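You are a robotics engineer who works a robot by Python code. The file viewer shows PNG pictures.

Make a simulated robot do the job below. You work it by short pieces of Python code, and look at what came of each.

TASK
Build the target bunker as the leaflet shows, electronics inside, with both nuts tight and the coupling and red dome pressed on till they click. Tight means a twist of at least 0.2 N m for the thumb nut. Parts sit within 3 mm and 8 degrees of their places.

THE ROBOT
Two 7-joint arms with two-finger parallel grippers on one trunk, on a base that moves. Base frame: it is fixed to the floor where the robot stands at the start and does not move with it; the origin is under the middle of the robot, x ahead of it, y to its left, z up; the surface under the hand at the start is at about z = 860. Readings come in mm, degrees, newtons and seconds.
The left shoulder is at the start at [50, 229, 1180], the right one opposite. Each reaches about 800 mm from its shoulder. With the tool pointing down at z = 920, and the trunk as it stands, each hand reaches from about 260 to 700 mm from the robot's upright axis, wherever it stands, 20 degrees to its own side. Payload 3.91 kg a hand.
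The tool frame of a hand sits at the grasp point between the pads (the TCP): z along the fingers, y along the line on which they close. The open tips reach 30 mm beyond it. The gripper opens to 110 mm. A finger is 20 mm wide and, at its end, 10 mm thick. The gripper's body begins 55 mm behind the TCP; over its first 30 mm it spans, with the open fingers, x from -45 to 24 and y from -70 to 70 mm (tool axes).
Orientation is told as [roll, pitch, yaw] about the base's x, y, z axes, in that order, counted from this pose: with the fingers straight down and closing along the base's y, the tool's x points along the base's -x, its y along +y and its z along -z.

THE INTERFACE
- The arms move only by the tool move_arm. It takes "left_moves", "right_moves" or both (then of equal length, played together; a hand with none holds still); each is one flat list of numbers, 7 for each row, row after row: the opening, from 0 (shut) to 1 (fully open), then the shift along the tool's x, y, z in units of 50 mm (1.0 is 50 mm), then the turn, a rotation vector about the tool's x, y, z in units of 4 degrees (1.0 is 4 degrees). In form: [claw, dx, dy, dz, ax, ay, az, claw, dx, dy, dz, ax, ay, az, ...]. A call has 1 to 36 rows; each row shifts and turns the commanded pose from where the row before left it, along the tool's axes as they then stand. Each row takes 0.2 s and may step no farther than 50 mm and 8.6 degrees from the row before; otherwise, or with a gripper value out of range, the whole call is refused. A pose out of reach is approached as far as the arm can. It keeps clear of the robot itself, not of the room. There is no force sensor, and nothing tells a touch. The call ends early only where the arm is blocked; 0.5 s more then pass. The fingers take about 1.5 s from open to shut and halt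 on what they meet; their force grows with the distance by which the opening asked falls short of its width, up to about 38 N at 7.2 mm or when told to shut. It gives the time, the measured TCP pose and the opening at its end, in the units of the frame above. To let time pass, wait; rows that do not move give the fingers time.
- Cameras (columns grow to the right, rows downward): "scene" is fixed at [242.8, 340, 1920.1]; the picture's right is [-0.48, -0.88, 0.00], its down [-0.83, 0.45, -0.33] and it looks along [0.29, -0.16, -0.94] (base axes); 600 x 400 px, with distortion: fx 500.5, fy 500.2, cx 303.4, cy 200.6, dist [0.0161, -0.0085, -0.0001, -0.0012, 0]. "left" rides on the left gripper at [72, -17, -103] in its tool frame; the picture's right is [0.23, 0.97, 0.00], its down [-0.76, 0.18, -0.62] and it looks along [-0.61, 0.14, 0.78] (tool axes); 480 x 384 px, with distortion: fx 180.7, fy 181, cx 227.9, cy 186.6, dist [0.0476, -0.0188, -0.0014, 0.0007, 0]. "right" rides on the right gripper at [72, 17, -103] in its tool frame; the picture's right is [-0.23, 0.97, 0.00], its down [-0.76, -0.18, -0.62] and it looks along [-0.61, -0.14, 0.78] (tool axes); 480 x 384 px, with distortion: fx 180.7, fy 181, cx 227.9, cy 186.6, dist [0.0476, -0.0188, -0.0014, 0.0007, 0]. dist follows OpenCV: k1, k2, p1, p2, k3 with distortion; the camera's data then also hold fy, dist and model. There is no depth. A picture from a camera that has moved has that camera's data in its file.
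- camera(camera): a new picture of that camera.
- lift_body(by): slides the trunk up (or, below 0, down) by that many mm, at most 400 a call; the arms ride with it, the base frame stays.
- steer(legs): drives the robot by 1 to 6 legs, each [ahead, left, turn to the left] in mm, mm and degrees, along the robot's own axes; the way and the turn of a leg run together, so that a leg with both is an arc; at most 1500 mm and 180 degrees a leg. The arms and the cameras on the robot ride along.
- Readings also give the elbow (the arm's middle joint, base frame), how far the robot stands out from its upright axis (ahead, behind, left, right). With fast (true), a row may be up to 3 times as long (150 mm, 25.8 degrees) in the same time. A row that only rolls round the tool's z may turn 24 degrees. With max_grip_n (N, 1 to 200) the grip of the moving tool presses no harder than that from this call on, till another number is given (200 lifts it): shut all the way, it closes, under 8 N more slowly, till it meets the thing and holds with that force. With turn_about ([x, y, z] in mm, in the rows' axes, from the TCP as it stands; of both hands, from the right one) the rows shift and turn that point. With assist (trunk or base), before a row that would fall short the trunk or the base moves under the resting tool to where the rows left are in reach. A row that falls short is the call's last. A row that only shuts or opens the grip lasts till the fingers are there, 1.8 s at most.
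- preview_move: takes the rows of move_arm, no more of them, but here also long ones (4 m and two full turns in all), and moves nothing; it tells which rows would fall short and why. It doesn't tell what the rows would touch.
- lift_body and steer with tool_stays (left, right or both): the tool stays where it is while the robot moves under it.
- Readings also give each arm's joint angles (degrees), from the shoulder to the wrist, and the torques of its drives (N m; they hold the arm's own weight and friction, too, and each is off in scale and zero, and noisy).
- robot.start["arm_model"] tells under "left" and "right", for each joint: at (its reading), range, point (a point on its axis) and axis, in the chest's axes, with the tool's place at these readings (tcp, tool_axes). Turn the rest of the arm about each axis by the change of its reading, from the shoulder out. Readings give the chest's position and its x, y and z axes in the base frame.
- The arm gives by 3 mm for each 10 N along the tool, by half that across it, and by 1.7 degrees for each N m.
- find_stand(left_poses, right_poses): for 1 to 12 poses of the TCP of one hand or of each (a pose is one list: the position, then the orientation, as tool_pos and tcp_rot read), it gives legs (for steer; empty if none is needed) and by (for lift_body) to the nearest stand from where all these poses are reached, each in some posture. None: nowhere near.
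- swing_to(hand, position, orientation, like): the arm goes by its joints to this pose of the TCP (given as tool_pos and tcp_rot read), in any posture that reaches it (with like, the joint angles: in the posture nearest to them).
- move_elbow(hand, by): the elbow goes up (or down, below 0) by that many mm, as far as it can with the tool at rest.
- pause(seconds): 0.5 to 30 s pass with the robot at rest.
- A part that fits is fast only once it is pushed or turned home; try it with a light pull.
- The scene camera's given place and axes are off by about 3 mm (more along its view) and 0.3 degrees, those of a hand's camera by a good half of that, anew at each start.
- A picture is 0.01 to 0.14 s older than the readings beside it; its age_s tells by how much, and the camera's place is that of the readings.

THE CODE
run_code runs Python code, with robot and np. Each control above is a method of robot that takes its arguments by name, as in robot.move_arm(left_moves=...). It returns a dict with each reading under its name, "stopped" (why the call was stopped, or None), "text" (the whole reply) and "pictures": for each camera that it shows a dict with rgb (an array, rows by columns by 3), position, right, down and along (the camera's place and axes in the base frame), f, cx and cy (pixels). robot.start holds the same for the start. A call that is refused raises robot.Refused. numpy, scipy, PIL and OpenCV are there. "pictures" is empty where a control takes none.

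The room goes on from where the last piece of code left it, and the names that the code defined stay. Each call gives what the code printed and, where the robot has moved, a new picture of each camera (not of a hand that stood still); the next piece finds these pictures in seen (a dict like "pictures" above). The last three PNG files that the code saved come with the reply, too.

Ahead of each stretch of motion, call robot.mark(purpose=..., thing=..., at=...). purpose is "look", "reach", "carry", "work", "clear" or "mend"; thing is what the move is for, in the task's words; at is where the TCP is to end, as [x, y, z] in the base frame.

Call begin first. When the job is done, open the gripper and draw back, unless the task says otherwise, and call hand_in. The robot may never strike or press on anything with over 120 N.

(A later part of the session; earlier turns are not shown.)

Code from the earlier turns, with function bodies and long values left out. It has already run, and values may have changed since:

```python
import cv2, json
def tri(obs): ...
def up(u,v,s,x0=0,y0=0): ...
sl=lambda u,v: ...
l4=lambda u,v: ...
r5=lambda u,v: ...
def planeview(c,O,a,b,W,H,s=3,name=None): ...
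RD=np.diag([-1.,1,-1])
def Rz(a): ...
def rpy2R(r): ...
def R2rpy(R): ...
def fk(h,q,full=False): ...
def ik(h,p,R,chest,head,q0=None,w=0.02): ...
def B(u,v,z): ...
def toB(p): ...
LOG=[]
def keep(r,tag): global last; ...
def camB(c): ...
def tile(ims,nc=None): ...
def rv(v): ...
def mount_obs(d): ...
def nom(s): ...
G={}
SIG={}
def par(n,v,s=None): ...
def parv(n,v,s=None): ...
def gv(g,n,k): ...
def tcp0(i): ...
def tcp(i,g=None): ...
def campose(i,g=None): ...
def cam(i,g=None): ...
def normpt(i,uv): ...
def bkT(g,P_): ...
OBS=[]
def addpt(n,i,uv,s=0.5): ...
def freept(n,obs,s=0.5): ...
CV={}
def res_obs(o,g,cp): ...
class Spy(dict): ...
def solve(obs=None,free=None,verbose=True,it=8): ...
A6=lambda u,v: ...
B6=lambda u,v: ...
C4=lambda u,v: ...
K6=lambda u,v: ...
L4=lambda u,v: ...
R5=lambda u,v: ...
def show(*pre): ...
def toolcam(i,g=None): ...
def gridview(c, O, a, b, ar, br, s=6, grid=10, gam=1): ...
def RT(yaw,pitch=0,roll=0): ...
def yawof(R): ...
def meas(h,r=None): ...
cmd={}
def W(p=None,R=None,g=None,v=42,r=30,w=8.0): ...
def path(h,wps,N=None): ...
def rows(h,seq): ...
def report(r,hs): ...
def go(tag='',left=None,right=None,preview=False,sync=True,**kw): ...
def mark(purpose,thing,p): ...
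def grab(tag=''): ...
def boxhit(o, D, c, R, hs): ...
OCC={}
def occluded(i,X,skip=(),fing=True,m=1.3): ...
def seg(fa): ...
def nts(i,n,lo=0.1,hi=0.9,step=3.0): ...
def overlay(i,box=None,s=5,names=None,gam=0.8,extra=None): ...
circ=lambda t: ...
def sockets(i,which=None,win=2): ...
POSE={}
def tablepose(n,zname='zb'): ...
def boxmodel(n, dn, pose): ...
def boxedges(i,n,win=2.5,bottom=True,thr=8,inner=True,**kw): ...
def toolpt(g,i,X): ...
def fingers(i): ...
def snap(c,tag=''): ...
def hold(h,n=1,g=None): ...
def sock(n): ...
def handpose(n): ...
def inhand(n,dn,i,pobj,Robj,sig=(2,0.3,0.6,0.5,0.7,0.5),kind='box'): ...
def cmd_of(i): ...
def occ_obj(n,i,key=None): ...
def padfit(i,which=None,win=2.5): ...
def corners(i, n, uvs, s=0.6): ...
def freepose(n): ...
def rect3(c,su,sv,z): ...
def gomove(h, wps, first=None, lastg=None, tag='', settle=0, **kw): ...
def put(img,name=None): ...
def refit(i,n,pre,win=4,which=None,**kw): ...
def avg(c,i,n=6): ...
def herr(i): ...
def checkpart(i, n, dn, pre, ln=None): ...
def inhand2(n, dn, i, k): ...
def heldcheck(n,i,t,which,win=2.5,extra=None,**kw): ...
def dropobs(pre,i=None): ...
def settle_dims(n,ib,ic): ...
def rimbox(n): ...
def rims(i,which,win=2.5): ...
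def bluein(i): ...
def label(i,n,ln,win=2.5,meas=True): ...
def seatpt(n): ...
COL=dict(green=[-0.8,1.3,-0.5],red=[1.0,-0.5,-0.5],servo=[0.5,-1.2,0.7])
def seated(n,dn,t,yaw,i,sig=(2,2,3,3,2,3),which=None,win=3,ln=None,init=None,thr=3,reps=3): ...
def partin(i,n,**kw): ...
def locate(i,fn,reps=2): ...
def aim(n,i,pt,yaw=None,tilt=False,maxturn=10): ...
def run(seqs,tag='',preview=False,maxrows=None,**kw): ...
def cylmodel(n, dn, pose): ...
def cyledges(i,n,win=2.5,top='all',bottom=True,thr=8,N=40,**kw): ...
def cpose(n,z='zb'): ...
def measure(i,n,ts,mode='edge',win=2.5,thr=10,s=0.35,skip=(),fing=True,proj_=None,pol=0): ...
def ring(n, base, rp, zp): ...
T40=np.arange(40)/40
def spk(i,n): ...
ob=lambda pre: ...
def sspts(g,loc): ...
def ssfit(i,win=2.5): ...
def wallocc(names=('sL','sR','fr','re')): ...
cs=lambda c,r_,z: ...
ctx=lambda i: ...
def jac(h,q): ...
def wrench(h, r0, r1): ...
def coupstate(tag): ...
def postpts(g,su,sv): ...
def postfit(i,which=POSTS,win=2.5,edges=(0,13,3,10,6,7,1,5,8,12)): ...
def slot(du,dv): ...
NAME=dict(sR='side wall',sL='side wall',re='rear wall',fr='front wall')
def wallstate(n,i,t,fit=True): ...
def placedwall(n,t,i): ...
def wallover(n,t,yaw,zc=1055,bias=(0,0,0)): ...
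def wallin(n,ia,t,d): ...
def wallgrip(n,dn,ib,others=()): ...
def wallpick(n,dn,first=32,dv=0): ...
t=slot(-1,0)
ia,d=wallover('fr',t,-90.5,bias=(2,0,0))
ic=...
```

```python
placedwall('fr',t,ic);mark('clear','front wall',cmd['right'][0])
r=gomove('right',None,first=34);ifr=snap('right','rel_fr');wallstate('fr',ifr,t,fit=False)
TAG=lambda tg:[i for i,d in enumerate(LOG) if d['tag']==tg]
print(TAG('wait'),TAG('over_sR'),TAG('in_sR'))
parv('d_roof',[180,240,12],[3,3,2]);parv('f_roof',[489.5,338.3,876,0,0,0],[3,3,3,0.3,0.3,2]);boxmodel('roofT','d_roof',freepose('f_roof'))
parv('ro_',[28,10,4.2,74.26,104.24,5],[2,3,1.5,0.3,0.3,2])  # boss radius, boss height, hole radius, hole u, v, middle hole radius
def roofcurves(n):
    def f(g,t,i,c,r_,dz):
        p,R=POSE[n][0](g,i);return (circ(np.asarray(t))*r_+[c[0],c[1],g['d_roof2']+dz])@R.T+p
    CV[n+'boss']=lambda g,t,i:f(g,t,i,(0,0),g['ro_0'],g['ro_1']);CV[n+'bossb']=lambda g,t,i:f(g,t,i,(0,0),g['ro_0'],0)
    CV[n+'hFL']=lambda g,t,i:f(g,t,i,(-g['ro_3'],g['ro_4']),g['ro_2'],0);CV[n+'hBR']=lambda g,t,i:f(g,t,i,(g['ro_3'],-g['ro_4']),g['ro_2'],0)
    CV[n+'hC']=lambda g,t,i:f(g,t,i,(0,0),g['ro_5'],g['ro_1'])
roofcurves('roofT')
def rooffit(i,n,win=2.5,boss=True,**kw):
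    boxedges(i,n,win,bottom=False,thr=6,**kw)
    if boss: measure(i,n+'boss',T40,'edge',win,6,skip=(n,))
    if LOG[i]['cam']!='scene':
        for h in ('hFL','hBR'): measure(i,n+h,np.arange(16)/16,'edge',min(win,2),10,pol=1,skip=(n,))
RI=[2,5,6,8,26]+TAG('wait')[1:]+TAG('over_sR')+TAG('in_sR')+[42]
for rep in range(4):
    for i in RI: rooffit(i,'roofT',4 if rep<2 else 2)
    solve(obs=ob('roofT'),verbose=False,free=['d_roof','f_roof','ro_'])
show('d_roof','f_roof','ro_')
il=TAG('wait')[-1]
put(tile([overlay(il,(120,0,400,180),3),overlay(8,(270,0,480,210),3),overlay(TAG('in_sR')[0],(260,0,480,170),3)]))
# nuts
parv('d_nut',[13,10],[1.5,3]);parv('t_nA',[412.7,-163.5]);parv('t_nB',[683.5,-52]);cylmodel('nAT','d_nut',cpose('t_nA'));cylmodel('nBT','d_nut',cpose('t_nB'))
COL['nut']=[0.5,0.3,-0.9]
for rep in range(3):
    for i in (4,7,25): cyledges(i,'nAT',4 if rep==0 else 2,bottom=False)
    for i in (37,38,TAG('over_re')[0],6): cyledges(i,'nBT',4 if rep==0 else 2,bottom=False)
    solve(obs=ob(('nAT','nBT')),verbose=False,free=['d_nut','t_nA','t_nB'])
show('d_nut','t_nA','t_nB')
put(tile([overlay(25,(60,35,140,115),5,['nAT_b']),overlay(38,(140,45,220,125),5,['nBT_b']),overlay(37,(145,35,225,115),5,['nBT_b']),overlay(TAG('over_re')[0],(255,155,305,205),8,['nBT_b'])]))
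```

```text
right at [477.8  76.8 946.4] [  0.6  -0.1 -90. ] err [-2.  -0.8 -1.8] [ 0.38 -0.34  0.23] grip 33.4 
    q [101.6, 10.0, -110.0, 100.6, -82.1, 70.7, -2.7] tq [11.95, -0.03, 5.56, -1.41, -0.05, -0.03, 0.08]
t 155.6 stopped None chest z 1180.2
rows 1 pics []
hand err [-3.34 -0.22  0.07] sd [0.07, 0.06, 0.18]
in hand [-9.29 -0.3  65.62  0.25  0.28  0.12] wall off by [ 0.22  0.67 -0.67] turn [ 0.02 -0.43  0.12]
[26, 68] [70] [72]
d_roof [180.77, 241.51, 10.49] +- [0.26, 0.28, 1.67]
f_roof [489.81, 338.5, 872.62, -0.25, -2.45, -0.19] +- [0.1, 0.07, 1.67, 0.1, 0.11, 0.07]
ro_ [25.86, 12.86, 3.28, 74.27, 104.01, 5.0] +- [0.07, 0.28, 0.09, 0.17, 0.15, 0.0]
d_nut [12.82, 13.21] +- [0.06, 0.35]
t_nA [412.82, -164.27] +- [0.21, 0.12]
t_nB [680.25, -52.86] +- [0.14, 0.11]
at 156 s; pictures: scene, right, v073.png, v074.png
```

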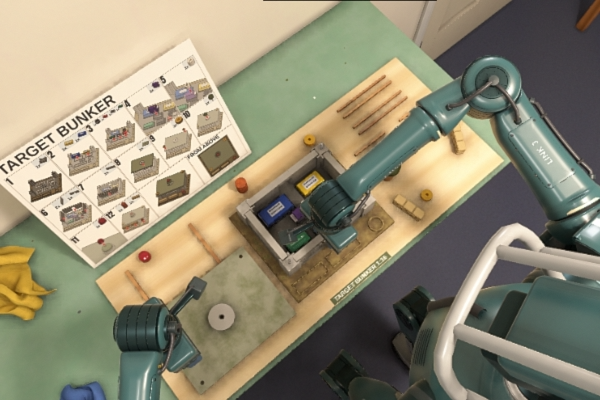

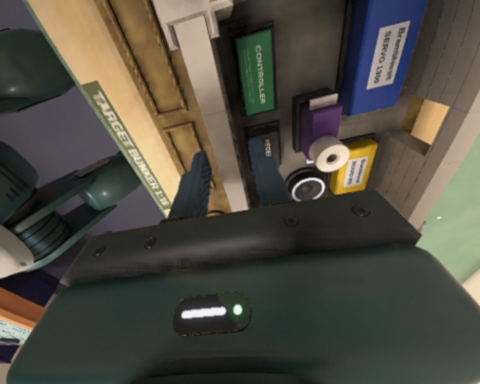

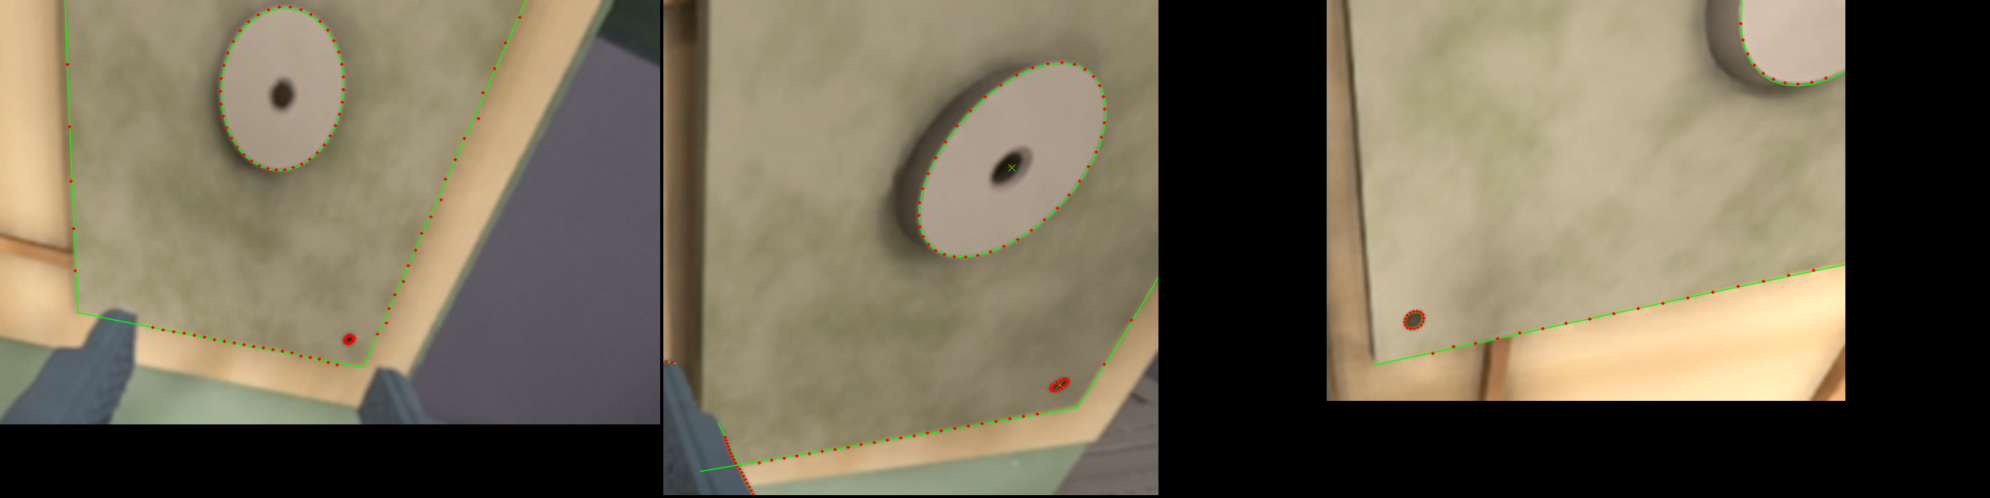

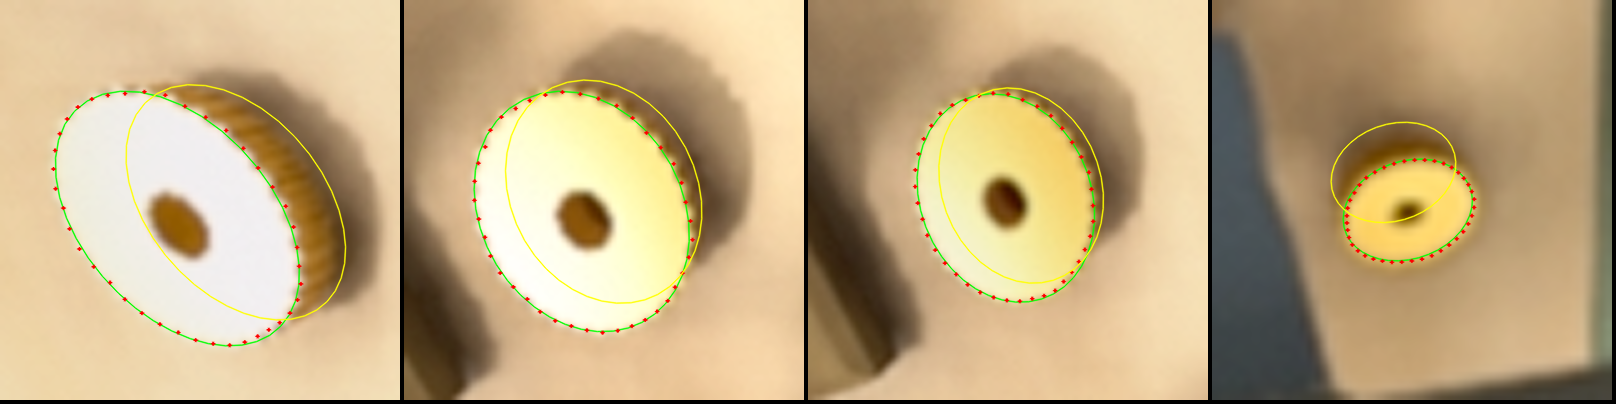

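```python
SIG['f_roof3']=(0,2);SIG['f_roof4']=(-2.5,3);SIG['d_roof2']=(10,2)
for rep in range(3):
    for i in RI: rooffit(i,'roofT',2.5)
    solve(obs=ob('roofT'),verbose=False,free=['d_roof','f_roof','ro_'])
show('d_roof','f_roof','ro_')
p,R=POSE['roofT'][0](G,0);print('front top edge z',(p+R@[-90,0,G['d_roof2']])[2],'centre top',p+R@[0,0,G['d_roof2']],'boss top',p+R@[0,0,G['d_roof2']+G['ro_1']])
i1,i2=TAG('over_sR')[0],TAG('in_sR')[0]
X,e=tri([(cam(i2),up(327,178,4,100,0)),(cam(28),up(141,765,5,100,0)),(cam(i1),up(722,245,5,60,0))]);print('stud FL top',X.round(2),e,slot(-1,1))
rr=[n for n in CV if n.startswith('roofT_') and n[6] in 'tbv' and n[7].isdigit()]+['roofTbossb','roofThC']
sF=slot(-1,1)
put(tile([overlay(i2,(165,25,205,65),10,gam=0.6,extra=[cs(sF,3,X[2]),cs(sF,3,942.5)]),overlay(28,(110,115,165,170),8,gam=0.6,extra=[cs(sF,3,X[2]),cs(sF,3,942.5)]),overlay(4,(385,0,450,125),5,rr,0.6),overlay(9,(290,40,480,220),3,rr,0.6)]))
```

```text
d_roof [180.65, 241.33, 9.12] +- [0.26, 0.29, 1.67]
f_roof [489.71, 338.56, 874.04, -0.08, -2.95, -0.18] +- [0.11, 0.07, 1.67, 0.1, 0.12, 0.07]
ro_ [25.92, 12.66, 3.28, 74.28, 104.11, 5.0] +- [0.07, 0.28, 0.09, 0.17, 0.15, 0.0]
front top edge z 878.5190962194089 centre top [489.23578434 338.57411814 883.15049109] boss top [488.58426643 338.59222198 895.79541727]
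stud FL top [477.25 171.3  965.52] [0.13, 0.13, 0.02] [477.19807646 171.37058139 883.4       ]
at 156 s; pictures: v075.png
```

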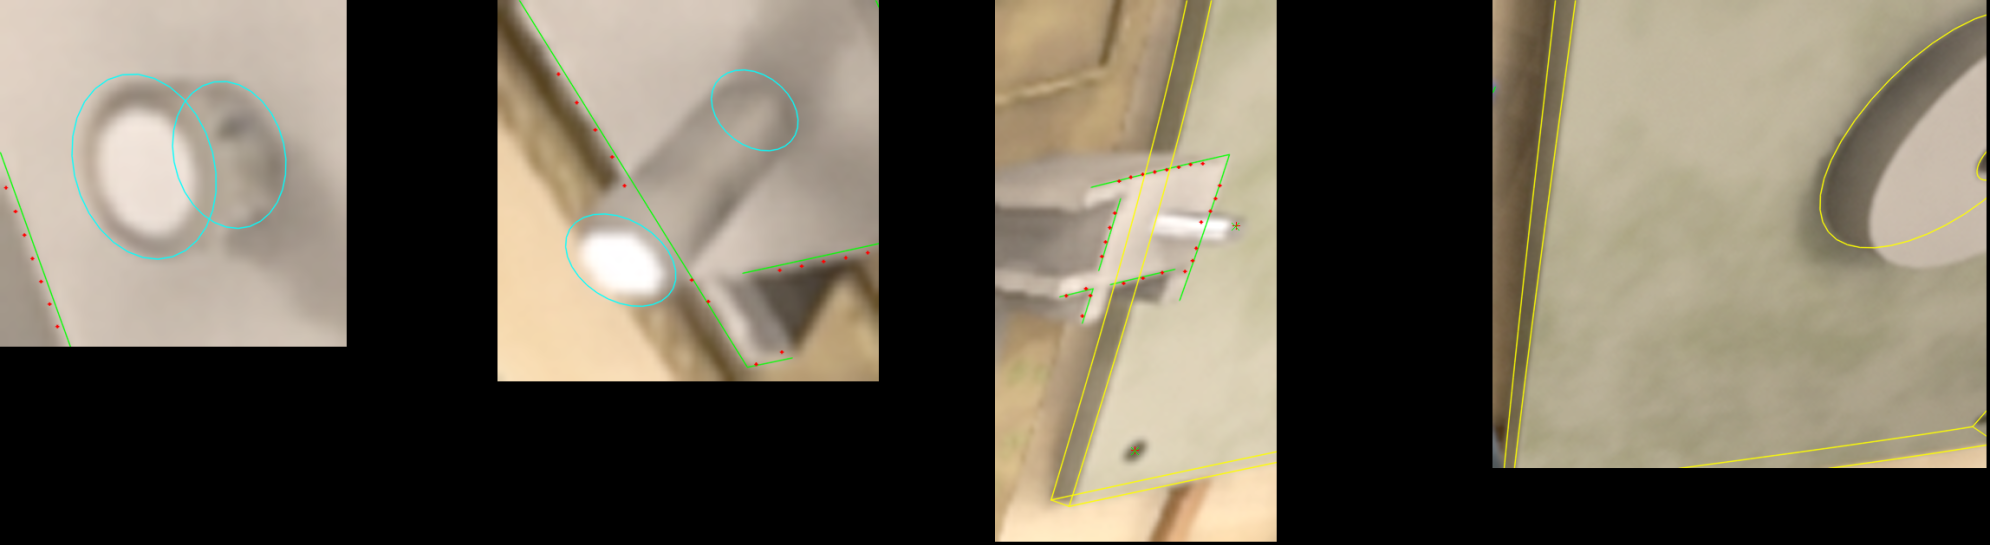

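```python
SIG['d_roof2']=(11,0.2);solve(obs=ob('roofT'),verbose=False,free=['d_roof','f_roof','ro_']);show('d_roof','f_roof')
p,Rr=POSE['roofT'][0](G,0);top=p+Rr@[0,0,G['d_roof2']];Rg=Rr@RD
nB=gv(G,'t_nB',2);c0=cmd['right'][0]
mark('reach','roof (the right hand goes to a thumb nut)',top+Rr@[0,0,31.7])
mv=dict(left=[W(top+Rr@[1.5,1,130],RT(20),72,r=30,w=8.5),W(top+Rr@[1.5,1,70],Rg,v=25,w=8.5)],
        right=[W(c0+[0,0,80],-82,r=35),W([nB[0]+1.5,nB[1],1020],0,44,r=35,w=8.5),W([nB[0]+1.5,nB[1],935],v=28)])
r=go('pre_roof',maxrows=22,**mv)
ia=snap('left','pre_roof');iw=snap('right','pre_nB')
for rep in range(2):
    rooffit(ia,'roofT',4 if rep==0 else 2.5);cyledges(iw,'nBT',4 if rep==0 else 2.5,bottom=False);postfit(iw,['BR'])
    solve(obs=[o for o in OBS if o['i'] in(ia,iw)],verbose=False,free=[f'i{ia}_',f'i{iw}_'])
print(herr(ia),herr(iw),R2rpy(tcp(ia)[1]),R2rpy(Rg),R2rpy(tcp(iw)[1]))
put(tile([overlay(ia,(0,0,480,215),2.5 if False else 2),overlay(iw,(130,0,400,215),3)]))
```

```text
d_roof [180.64, 241.32, 10.98] +- [0.26, 0.29, 0.2]
f_roof [489.8, 338.56, 872.2, -0.08, -2.95, -0.18] +- [0.07, 0.07, 0.31, 0.1, 0.12, 0.07]
left at [485.6 339.  954.2] [-0.1 -3.  -0.2] err [-1.5 -0.7  1.1] [-0.02 -0.05 -0.02] grip 71.7 
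    q [96.1, 65.9, -104.4, 119.1, -94.5, 79.2, -126.8] tq [9.02, -1.91, 5.88, 0.09, -0.11, -0.12, 0.06]
right at [678.  -52.4 935.7] [-0.4 -0.3  0.1] err [-3.8  0.4  0.7] [-0.4 -0.3  0.1] grip 43.2 
    q [90.3, 14.9, -102.8, 56.7, -83.1, 79.5, -138.9] tq [15.19, -0.72, 4.83, -1.06, -0.03, -0.1, 0.11]
t 159.2 stopped None chest z 1179.4
rows 16 pics []
[-2.57444507 -1.05084275  0.80232291] [-3.70882374 -0.15744698  0.86665964] [-0.0877539  -2.93487791 -0.23291575] [-0.07529474 -2.9509944  -0.17716399] [-0.33296567 -0.31111586  0.13254241]
at 159 s; pictures: scene, right, left, v076.png
```

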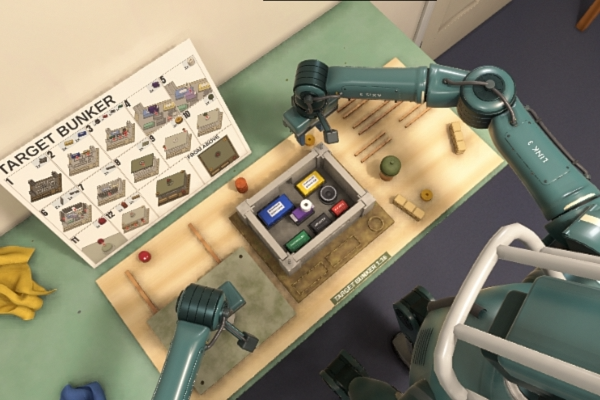

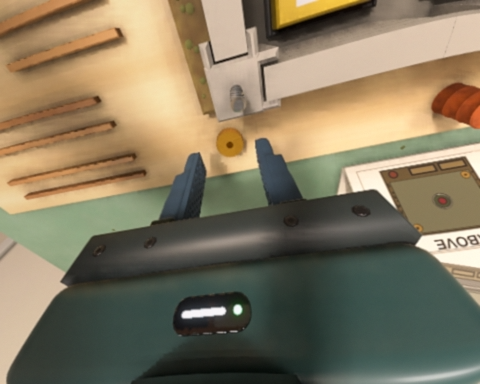

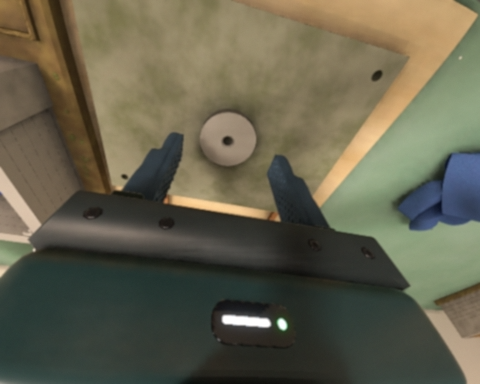

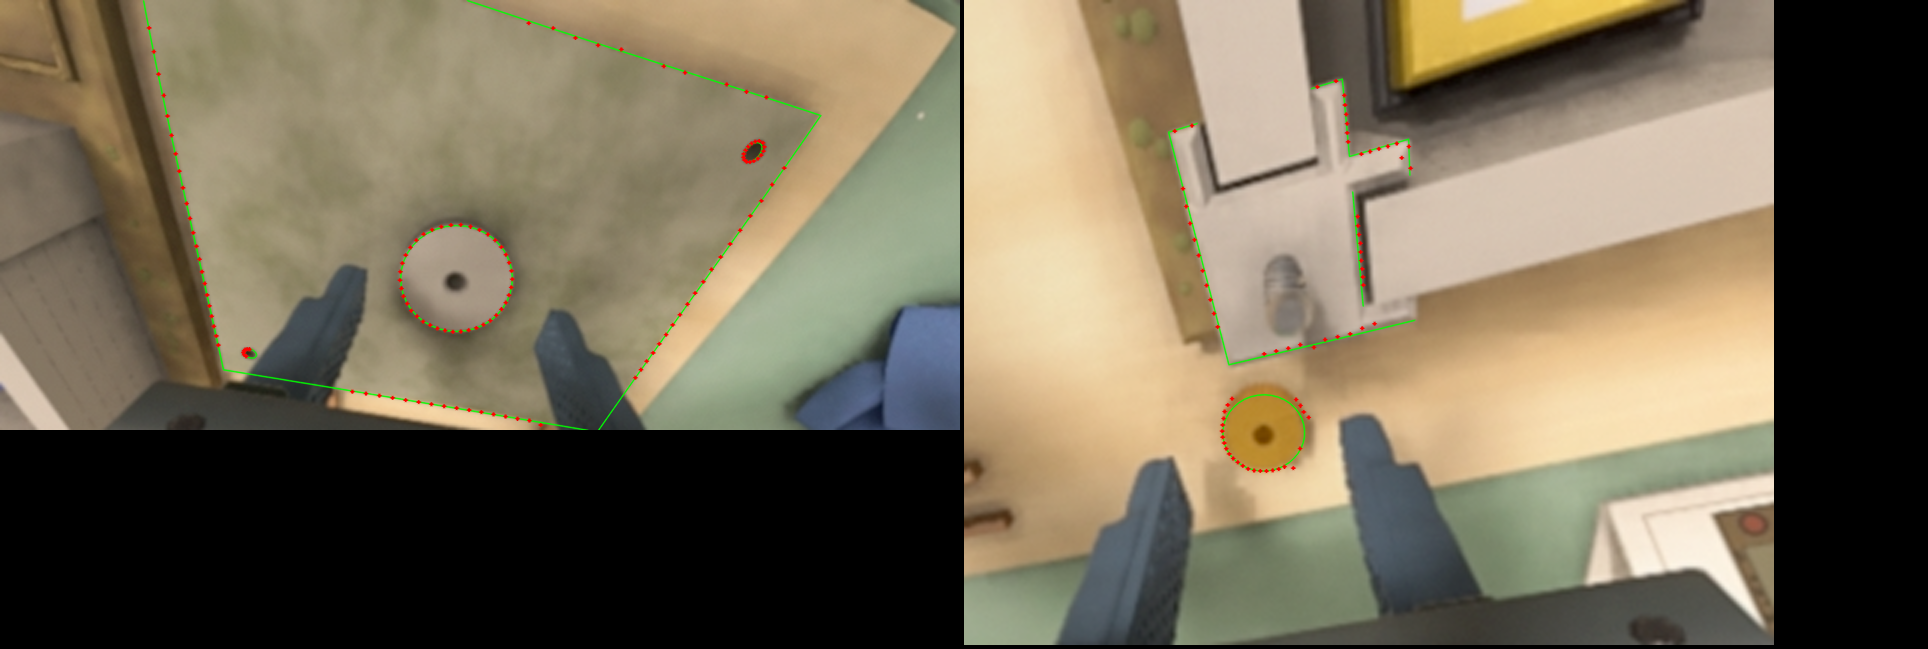

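```python
parv('nut_',[2.7,4.0],[1,2])   # hole radius, underside of the knurled disc
def nutfit(i,n,win=2.5,outer=True):
    ring(n+'_h',n,'nut_0','d_nut1');ring(n+'_u',n,'d_nut0','nut_1')
    measure(i,n+'_h',np.arange(16)/16,'edge',win,8,pol=1,skip=(n,),s=0.3)
    p,R=POSE[n][0](G,i);o=R.T@(campose(i)[0]-p);face=(circ(T40)@o-13)/np.linalg.norm(o)
    if outer: measure(i,n+'_t',T40[face<0],'edge',win,5,pol=-1,proj_=COL['nut'],skip=(n,))
for rep in range(2):
    for i in (7,25): nutfit(i,'nAT')
    for i in (37,38,iw): nutfit(i,'nBT')
    solve(obs=ob(('nAT','nBT')),verbose=False,free=['d_nut','t_nA','t_nB','nut_0'])
show('d_nut','t_nA','t_nB','nut_')
nB=gv(G,'t_nB',2);pr=np.array([nB[0],nB[1],900.8])-herr(iw)*0.9;Rn=rv([0.33,0.3,0])@RT(0)
pl_=top+Rr@[0,0,31.7]-herr(ia)*0.9
mark('reach','roof (the right hand grips a thumb nut)',pl_)
r=go('at_roof',maxrows=6,left=[W(pl_,None,66,v=16)],right=[W(pr,Rn,40,v=16)])
ib=snap('left','at_roof');iw2=snap('right','at_nB')
for rep in range(2):
    rooffit(ib,'roofT',3);nutfit(iw2,'nBT',3);postfit(iw2,['BR'])
    rs=solve(obs=[o for o in OBS if o['i'] in(ib,iw2)],verbose=False,free=[f'i{ib}_',f'i{iw2}_'])
p,R=tcp(ib);eL=R.T@(top-p);p,R=tcp(iw2);eR=R.T@(np.r_[nB,G['zb']]-p);print('roof top in hand',eL.round(2),'nut in hand',eR.round(2),np.median(abs(np.concatenate(rs))))
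put(tile([overlay(ib,(130,60,330,215),4),overlay(iw2,(160,90,300,215),4)]))
```

```text
d_nut [13.04, 13.22] +- [0.08, 0.22]
t_nA [412.71, -164.22] +- [0.15, 0.1]
t_nB [680.22, -52.79] +- [0.09, 0.07]
nut_ [3.09, 4.0] +- [0.05, 0.0]
left at [489.4 339.1 914.6] [ 0.  -3.1 -0.2] err [-0.5 -0.4  0.5] [ 0.07 -0.15 -0.02] grip 65.7 
    q [91.3, 64.5, -106.2, 116.9, -99.0, 74.5, -126.5] tq [8.79, -0.54, 5.1, 0.81, 0.13, -0.18, 0.04]
right at [682.  -53.6 900.1] [0.  0.2 0.1] err [-1.6 -1.   0.1] [-0.33 -0.1   0.1 ] grip 40.6 
    q [86.6, 13.6, -103.4, 53.3, -84.0, 76.8, -140.7] tq [16.2, -0.31, 4.84, -0.95, -0.03, -0.03, 0.11]
t 160.5 stopped None chest z 1179.4
rows 4 pics []
roof top in hand [ 0.63 -0.75 32.62] nut in hand [ 0.22  0.71 32.69] 0.32863325376574054
at 161 s; pictures: scene, right, left, v077.png
```

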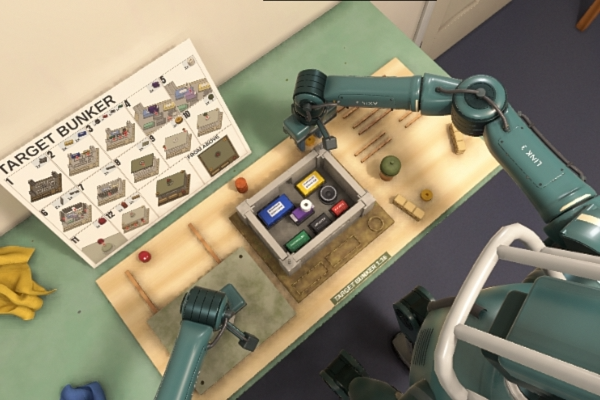

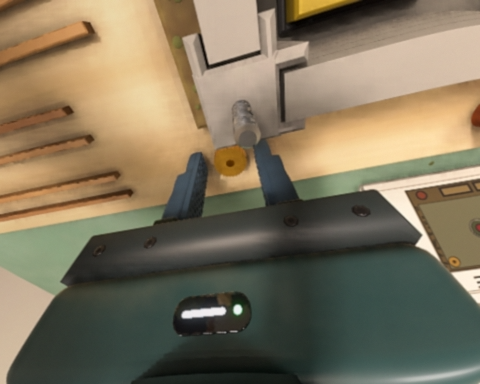

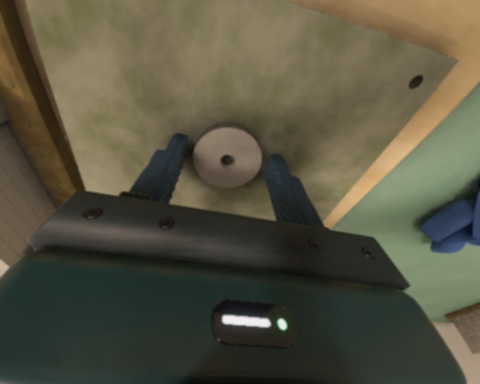

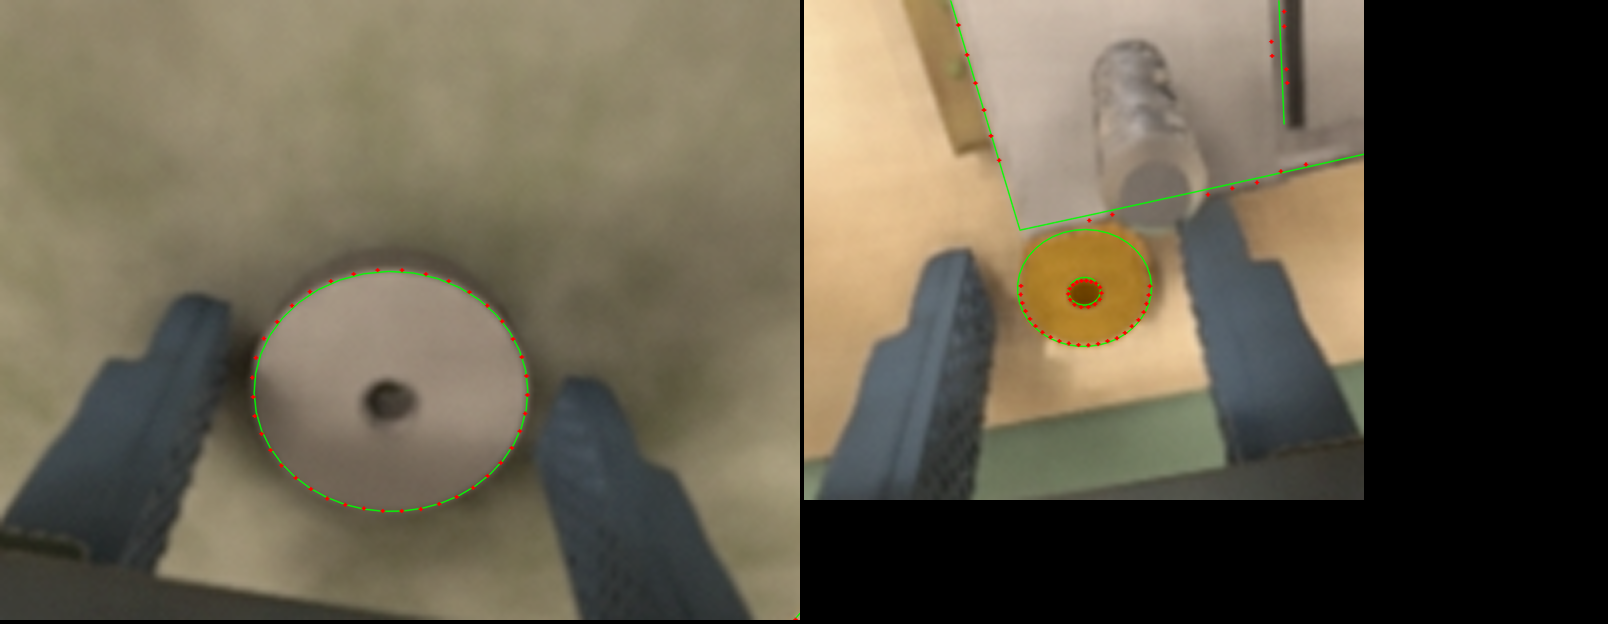

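```python
import inspect
print(last['text'][:1500])
for h in cmd: print(h,cmd[h][0].round(2),np.round(R2rpy(cmd[h][1]),2),cmd[h][2]*110)
```

```text
time: 160.5
left_tool_pos: [415.7, 426.3, 914.6]
left_tcp_rot: [0.0, -3.1, 10.8]
left_grip_width: 65.7
left_joint angles: [91.3, 64.5, -106.2, 116.9, -99.0, 74.5, -126.5]
left_joint torques: [8.79, -0.54, 5.1, 0.81, 0.13, -0.18, 0.04]
left_elbow: [175.1, 603.0, 1178.1]
right_tool_pos: [679.7, 77.5, 900.1]
right_tcp_rot: [0.0, 0.2, 11.1]
right_grip_width: 40.6
right_joint angles: [86.6, 13.6, -103.4, 53.3, -84.0, 76.8, -140.7]
right_joint torques: [16.2, -0.31, 4.84, -0.95, -0.03, -0.03, 0.11]
right_elbow: [476.7, -133.9, 1156.1]
left joints allow a turn about the tool's z of: [40.0, -300.0]
right joints allow a turn about the tool's z of: [310.0, -30.0]
trunk travel left (down, up): [-400.0, 103.0]
robot x, y, heading: [76.7, 76.8, 11.1]
stands out: [642.0, 295.0, 567.0, 353.0]
chest position: [73.2, 75.4, 1179.4]
chest axes: [[0.9815, 0.1913, 0.0002], [-0.1913, 0.9815, 0.0001], [-0.0002, -0.0001, 1.0]]
left [489.92 339.57 914.1 ] [-0.08 -2.95 -0.18] 66.0
right [683.55 -52.64 900.02] [0.33 0.3  0.  ] 40.0
at 161 s; pictures: none, as the robot has not moved
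```

```python
put(tile([overlay(ib,(0,0,480,384),2),overlay(iw2,(0,0,480,384),2)],2))
i=snap('scene','pre_roof');put(cv2.resize(cam(i)['rgb'],None,fx=3,fy=3,interpolation=cv2.INTER_CUBIC))
print([ (k,LOG[k]['cam'],LOG[k].get('tag')) for k in range(len(LOG))])
print([k for k in G if not k.startswith('i')])
```

```text
[(0, 'scene', 'start'), (1, 'right', 'start'), (2, 'left', 'start'), (3, 'scene', 'stand'), (4, 'right', 'stand'), (5, 'left', 'stand'), (6, 'scene', 'pre_blue'), (7, 'right', 'pre_blue'), (8, 'left', 'pre_blue'), (9, 'left', 'grip_blue'), (10, 'left', 'over_blue'), (11, 'left', 'rest_blue'), (12, 'left', 'regrip_blue'), (13, 'left', 'regrip_blue'), (14, 'left', 'seat_blue'), (15, 'left', 'seat_blue'), (16, 'left', 'seat_blue'), (17, 'left', 'seat_blue'), (18, 'left', 'seat_blue'), (19, 'left', 'pre_yellow'), (20, 'left', 'at_yellow'), (21, 'left', 'grip_yellow'), (22, 'left', 'over_yellow'), (23, 'left', 'in_yellow'), (24, 'left', 'rel_yellow'), (25, 'right', 'at_green'), (26, 'left', 'wait'), (27, 'right', 'grip_green'), (28, 'right', 'over_green'), (29, 'right', 'in_green'), (30, 'right', 'rel_green'), (31, 'right', 'pre_black'), (32, 'right', 'at_black'), (33, 'right', 'grip_black'), (34, 'right', 'over_black'), (35, 'right', 'in_black'), (36, 'right', 'rel_black'), (37, 'right', 'pre_red'), (38, 'right', 'at_red'), (39, 'right', 'grip_red'), (40, 'right', 'over_red'), (41, 'right', 'in_red'), (42, 'scene', 'after_turn'), (43, 'right', 'over_red'), (44, 'right', 'in_red'), (45, 'right', 'rel_red'), (46, 'right', 'pre_spk'), (47, 'right', 'at_spk'), (48, 'right', 'over_spk'), (49, 'right', 'in_spk'), (50, 'right', 'rel_spk'), (51, 'right', 'pre_servo'), (52, 'right', 'at_servo'), (53, 'right', 'grip_servo'), (54, 'right', 'over_servo'), (55, 'right', 'in_servo'),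 (56, 'right', 'rel_servo'), (57, 'left', 'pre_coup'), (58, 'right', 'pre_sR'), (59, 'left', 'at_coup'), (60, 'left', 'grip_coup'), (61, 'left', 'over_coup'), (62, 'left', 'near_shaft'), (63, 'left', 'on_shaft'), (64, 'left', 'press'), (65, 'left', 'pull'), (66, 'left', 'rel_coup'), (67, 'right', 'at_sR'), (68, 'left', 'wait'), (69, 'right', 'grip_sR'), (70, 'right', 'over_sR'), (71, 'right', 'mouth_sR'), (72, 'right', 'in_sR'), (73, 'right', 'pre_sL'), (74, 'right', 'at_sL'), (75, 'right', 'grip_sL'), (76, 'right', 'over_sL'), (77, 'right', 'in_sL'), (78, 'right', 'pre_re'), (79, 'right', 'at_re'), (80, 'right', 'grip_re'), (81, 'right', 'over_re'), (82, 'right', 'mouth_re'), (83, 'right', 'in_re'), (84, 'right', 'rel'), (85, 'right', 'pre_fr'), (86, 'right', 'at_fr'), (87, 'right', 'grip_fr'), (88, 'right', 'over_fr'), (89, 'right', 'in_fr'), (90, 'right', 'rel_fr'), (91, 'left', 'pre_roof'), (92, 'right', 'pre_nB'), (93, 'left', 'at_roof'), (94, 'right', 'at_nB'), (95, 'scene', 'pre_roof')]
['m_left0', 'm_left1', 'm_left2', 'm_left3', 'm_left4', 'm_left5', 'm_right0', 'm_right1', 'm_right2', 'm_right3', 'm_right4', 'm_right5', 'm_scene0', 'm_scene1', 'm_scene2', 'm_scene3', 'm_scene4', 'm_scene5', 'bk0', 'bk1', 'bk2', 'bk3', 's_blue0', 's_blue1', 's_blue2', 's_blue3', 's_yellow0', 's_yellow1', 's_yellow2', 's_yellow3', 's_green0', 's_green1', 's_green2', 's_green3', 's_black0', 's_black1', 's_black2', 's_black3', 's_red0', 's_red1', 's_red2', 's_red3', 's_ring0', 's_ring1', 's_ring2', 'rimh', 'padv', 'p_roofholeR0', 'p_roofholeR1', 'p_roofholeR2', 'p_boss0', 'p_boss1', 'p_boss2', 'p_nut10', 'p_nut11', 'p_nut12', 'p_coup0', 'p_coup1', 'p_coup2', 'p_spk0', 'p_spk1', 'p_spk2', 'p_servo0', 'p_servo1', 'p_servo2', 'p_boardBL0', 'p_boardBL1', 'p_boardBL2', 'p_boardFR0', 'p_boardFR1',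 'p_boardFR2', 'p_blue0', 'p_blue1', 'p_blue2', 'p_yellow0', 'p_yellow1', 'p_yellow2', 'p_barrel0', 'p_barrel1', 'p_barrel2', 'p_leafBR0', 'p_leafBR1', 'p_leafBR2', 'p_studFL0', 'p_studFL1', 'p_studFL2', 'p_postFR0', 'p_postFR1', 'p_postFR2', 'p_postBL0', 'p_postBL1', 'p_postBL2', 'p_plateFR0', 'p_plateFR1', 'p_plateFR2', 'p_plateBL0', 'p_plateBL1', 'p_plateBL2', 'zb', 'gs0', 'gs1', 'gs2', 'gs3', 'gf0', 'gf1', 'gf2', 'gf3', 'p_roofholeL0', 'p_roofholeL1', 'p_roofholeL2', 'd_blue0', 'd_blue1', 'd_blue2', 't_blue0', 't_blue1', 't_blue2', 'd_green0', 'd_green1', 'd_green2', 't_green0', 't_green1', 't_green2', 'h_blue0', 'h_blue1', 'h_blue2', 'h_blue3', 'h_blue4', 'h_blue5', 'pd0', 'pd1', 'pd2', 'f_blue0', 'f_blue1', 'f_blue2', 'f_blue3', 'f_blue4', 'f_blue5', 'f_blue2_0', 'f_blue2_1', 'f_blue2_2', 'f_blue2_3', 'f_blue2_4', 'f_blue2_5', 'z_blue_14_0', 'z_blue_14_1', 'z_blue_14_2', 'z_blue_14_3', 'z_blue_14_4', 'z_blue_14_5', 'z_blue_15_0', 'z_blue_15_1', 'z_blue_15_2', 'z_blue_15_3', 'z_blue_15_4', 'z_blue_15_5', 'l_blue0', 'l_blue1', 'l_blue2', 'l_blue3', 'z_blue_16_0', 'z_blue_16_1', 'z_blue_16_2', 'z_blue_16_3', 'z_blue_16_4', 'z_blue_16_5', 'z_blue_17_0', 'z_blue_17_1', 'z_blue_17_2', 'z_blue_17_3', 'z_blue_17_4', 'z_blue_17_5', 'z_blue_18_0', 'z_blue_18_1', 'z_blue_18_2', 'z_blue_18_3', 'z_blue_18_4', 'z_blue_18_5', 'd_yellow0', 'd_yellow1', 'd_yellow2', 't_yellow0', 't_yellow1', 't_yellow2', 'c_yellow_20_0', 'c_yellow_20_1', 'c_yellow_20_2', 'c_yellow_21_0', 'c_yellow_21_1', 'c_yellow_21_2', 'h_yellow0', 'h_yellow1', 'h_yellow2', 'h_yellow3', 'h_yellow4', 'h_yellow5', 'z_yellow_24_0', 'z_yellow_24_1', 'z_yellow_24_2', 'z_yellow_24_3', 'z_yellow_24_4', 'z_yellow_24_5', 'd_black0', 'd_black1', 'd_black2', 't_black0', 't_black1', 't_black2', 'd_red0', 'd_red1', 'd_red2',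 't_red0', 't_red1', 't_red2', 'c_green_25_0', 'c_green_25_1', 'c_green_25_2', 'c_green_27_0', 'c_green_27_1', 'c_green_27_2', 'h_green0', 'h_green1', 'h_green2', 'h_green3', 'h_green4', 'h_green5', 'rimo0', 'rimo1', 'z_green_30_0', 'z_green_30_1', 'z_green_30_2', 'z_green_30_3', 'z_green_30_4', 'z_green_30_5', 'c_black_32_0', 'c_black_32_1', 'c_black_32_2', 'c_black_33_0', 'c_black_33_1', 'c_black_33_2', 'h_black0', 'h_black1', 'h_black2', 'h_black3', 'h_black4', 'h_black5', 'z_black_36_0', 'z_black_36_1', 'z_black_36_2', 'z_black_36_3', 'z_black_36_4', 'z_black_36_5', 'c_red_38_0', 'c_red_38_1', 'c_red_38_2', 'c_red_39_0', 'c_red_39_1', 'c_red_39_2', 'h_red0', 'h_red1', 'h_red2', 'h_red3', 'h_red4', 'h_red5', 'z_blackI_0', 'z_blackI_1', 'z_blackI_2', 'z_blackI_3', 'z_blackI_4', 'z_blackI_5', 'z_red_45_0', 'z_red_45_1', 'z_red_45_2', 'z_red_45_3', 'z_red_45_4', 'z_red_45_5', 'd_spk0', 'd_spk1', 't_spk0', 't_spk1', 'spk_ri', 'h_spk0', 'h_spk1', 'h_spk2', 'h_spk3', 'h_spk4', 'h_spk5', 'z_spk0', 'z_spk1', 'z_spk2', 'z_spk3', 'z_spk4', 'z_spk5', 'd_servo0', 'd_servo1', 'd_servo2', 't_servo0', 't_servo1', 't_servo2', 's_servo0', 's_servo1', 's_servo2', 's_servo3', 'ssh', 'h_servo0', 'h_servo1', 'h_servo2', 'h_servo3', 'h_servo4', 'h_servo5', 'z_servo_56_0', 'z_servo_56_1', 'z_servo_56_2', 'z_servo_56_3', 'z_servo_56_4', 'z_servo_56_5', 'd_coup0', 'd_coup1', 't_coup0', 't_coup1', 'd_side0', 'd_side1', 'd_side2', 'd_long0', 'd_long1', 'd_long2', 't_sL0', 't_sL1', 't_sL2', 't_sR0', 't_sR1', 't_sR2', 't_fr0', 't_fr1', 't_fr2', 't_re0', 't_re1', 't_re2', 'h_coup0', 'h_coup1', 'h_coup2', 'h_coup3', 'h_coup4', 'h_coup5', 'z_coup0', 'z_coup1', 'z_coup2', 'z_coup3', 'z_coup4', 'z_coup5', 'po0', 'po1', 'po2', 'po3', 'po4', 'po5', 'pc0', 'pc1', 'h_sR0', 'h_sR1', 'h_sR2', 'h_sR3', 'h_sR4',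 'h_sR5', 'h_sL0', 'h_sL1', 'h_sL2', 'h_sL3', 'h_sL4', 'h_sL5', 'h_re0', 'h_re1', 'h_re2', 'h_re3', 'h_re4', 'h_re5', 'h_fr0', 'h_fr1', 'h_fr2', 'h_fr3', 'h_fr4', 'h_fr5', 'd_roof0', 'd_roof1', 'd_roof2', 'f_roof0', 'f_roof1', 'f_roof2', 'f_roof3', 'f_roof4', 'f_roof5', 'ro_0', 'ro_1', 'ro_2', 'ro_3', 'ro_4', 'ro_5', 'd_nut0', 'd_nut1', 't_nA0', 't_nA1', 't_nB0', 't_nB1', 'nut_0', 'nut_1']
at 161 s; pictures: v078.png, v079.png
```

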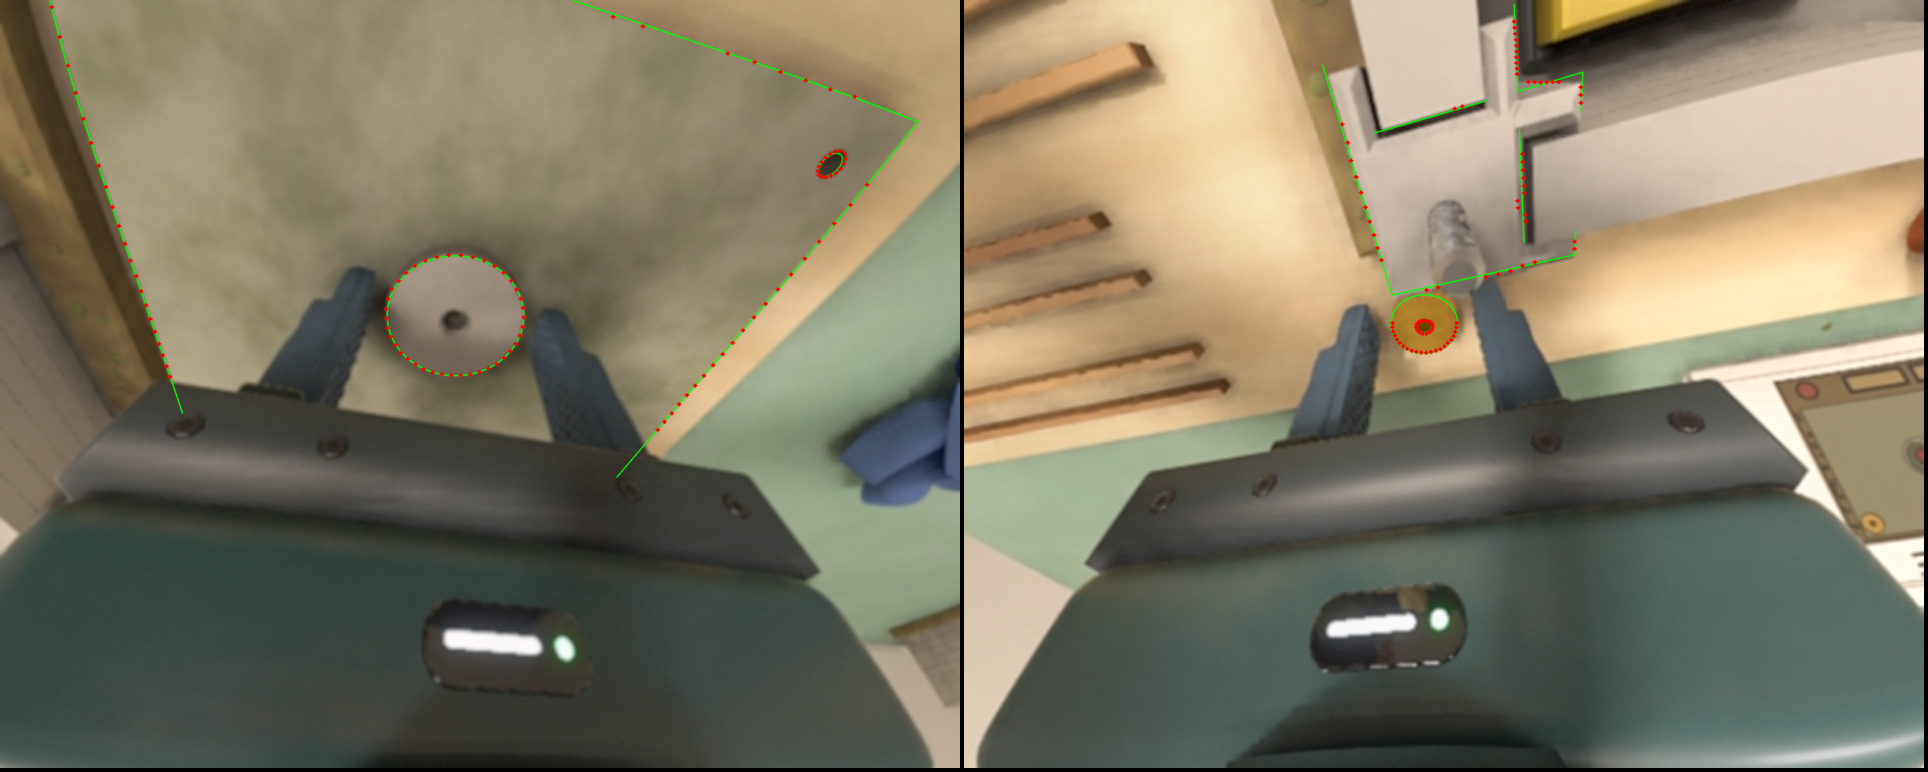

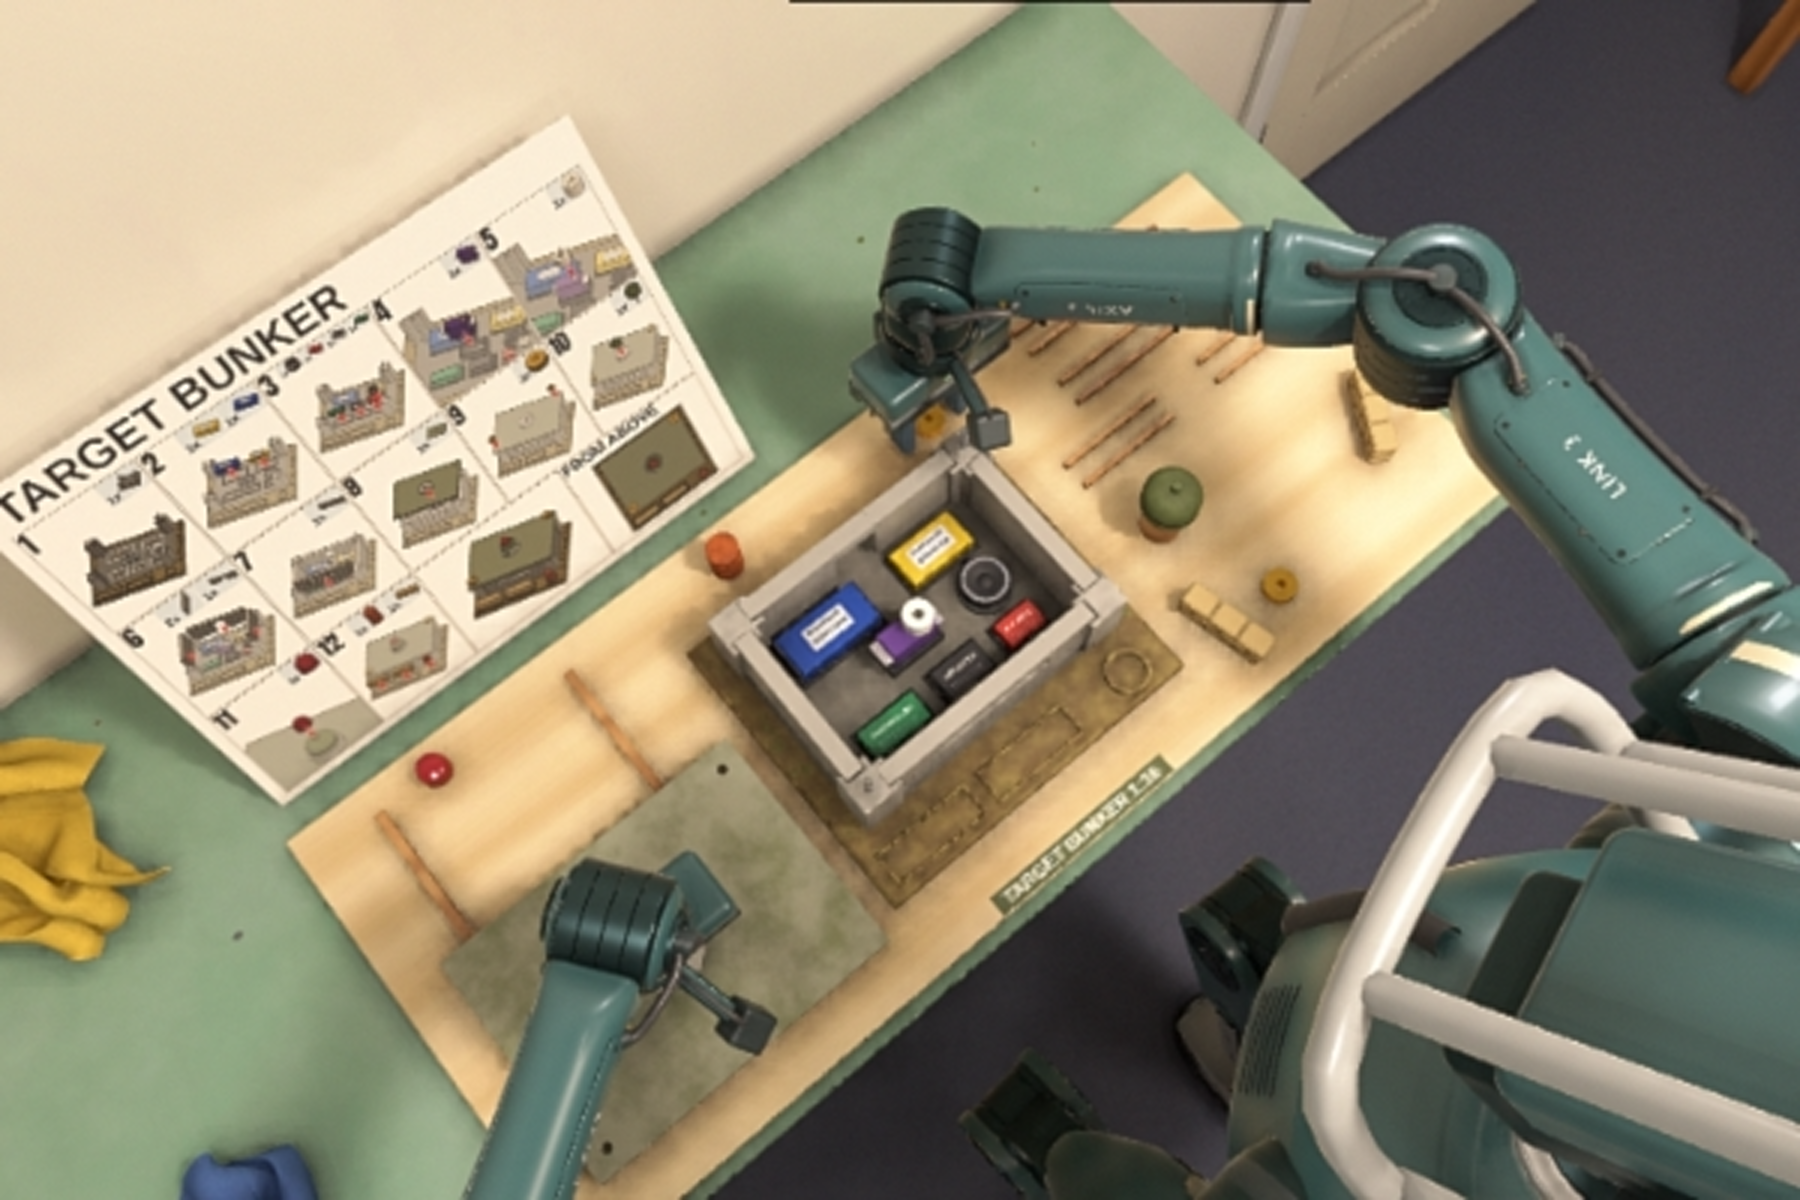

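```python
mark('reach','roof and thumb nut',cmd['left'][0])
r=run({'left':hold('left',1,0),'right':hold('right',1,0)},'grip_roof')
print(r['left_grip_width'],r['right_grip_width'],meas('left')[0],meas('right')[0])
il=snap('left','grip_roof');ir=snap('right','grip_nB');print(il,ir)
print(show('d_roof') if 0 else gv(G,'d_roof',3),gv(G,'ro_',6),gv(G,'f_roof',6),gv(G,'d_nut',2),gv(G,'nut_',2))
put(tile([overlay(il,(0,0,480,260),2),overlay(ir,(0,0,480,260),2)],2))
print(OCC.keys() if hasattr(OCC,'keys') else OCC)
```

```text
left at [490.  337.8 915.8] [-0.  -3.2 -0.3] err [ 0.  -1.7  1.7] [ 0.07 -0.25 -0.12] grip 51.6 
    q [91.3, 64.5, -106.2, 117.0, -99.0, 74.4, -126.5] tq [7.39, -0.27, 4.28, 0.92, 0.16, 0.16, -0.01]
right at [682.3 -53.5 900.6] [ 0.4 -0.2  0.1] err [-1.2 -0.8  0.6] [ 0.07 -0.5   0.1 ] grip 24.0 
    q [86.6, 13.8, -103.3, 53.7, -84.1, 76.4, -140.5] tq [14.58, -1.55, 4.36, -1.16, 0.0, -0.23, 0.04]
t 162.2 stopped None chest z 1179.4
rows 1 pics []
51.6 24.0 [489.96062584 337.81776911 915.8       ] [682.33234369 -53.4776847  900.6       ]
96 97
[180.63881601 241.31628884  10.98304553] [ 25.92507132  12.64865723   3.27793226  74.28226015 104.10709544
   5.        ] [ 4.89800926e+02  3.38556825e+02  8.72195226e+02 -8.44524102e-02
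 -2.95074567e+00 -1.79103432e-01] [13.04463815 13.22101294] [3.08557256 4.        ]
dict_keys(['postFL', 'postFR', 'postBL', 'postBR', 'blueH', 'blueF', 'blueF2', 'blueS14', 'blueS15', 'blueS16', 'blueS17', 'blueS18', 'yellowH', 'yellowS24', 'greenH', 'greenS30', 'blackH', 'blackS36', 'redH', 'redS45', 'servoH', 'servoS56', 'coupH', 'black_in', 'coup_in', 'sRH', 'sR_in', 'sLH', 'sL_in', 'reH', 're_in', 'frH', 'fr_in', 'blue_in', 'green_in', 'yellow_in', 'red_in', 'servo_in'])
at 162 s; pictures: scene, right, left, v080.png
```

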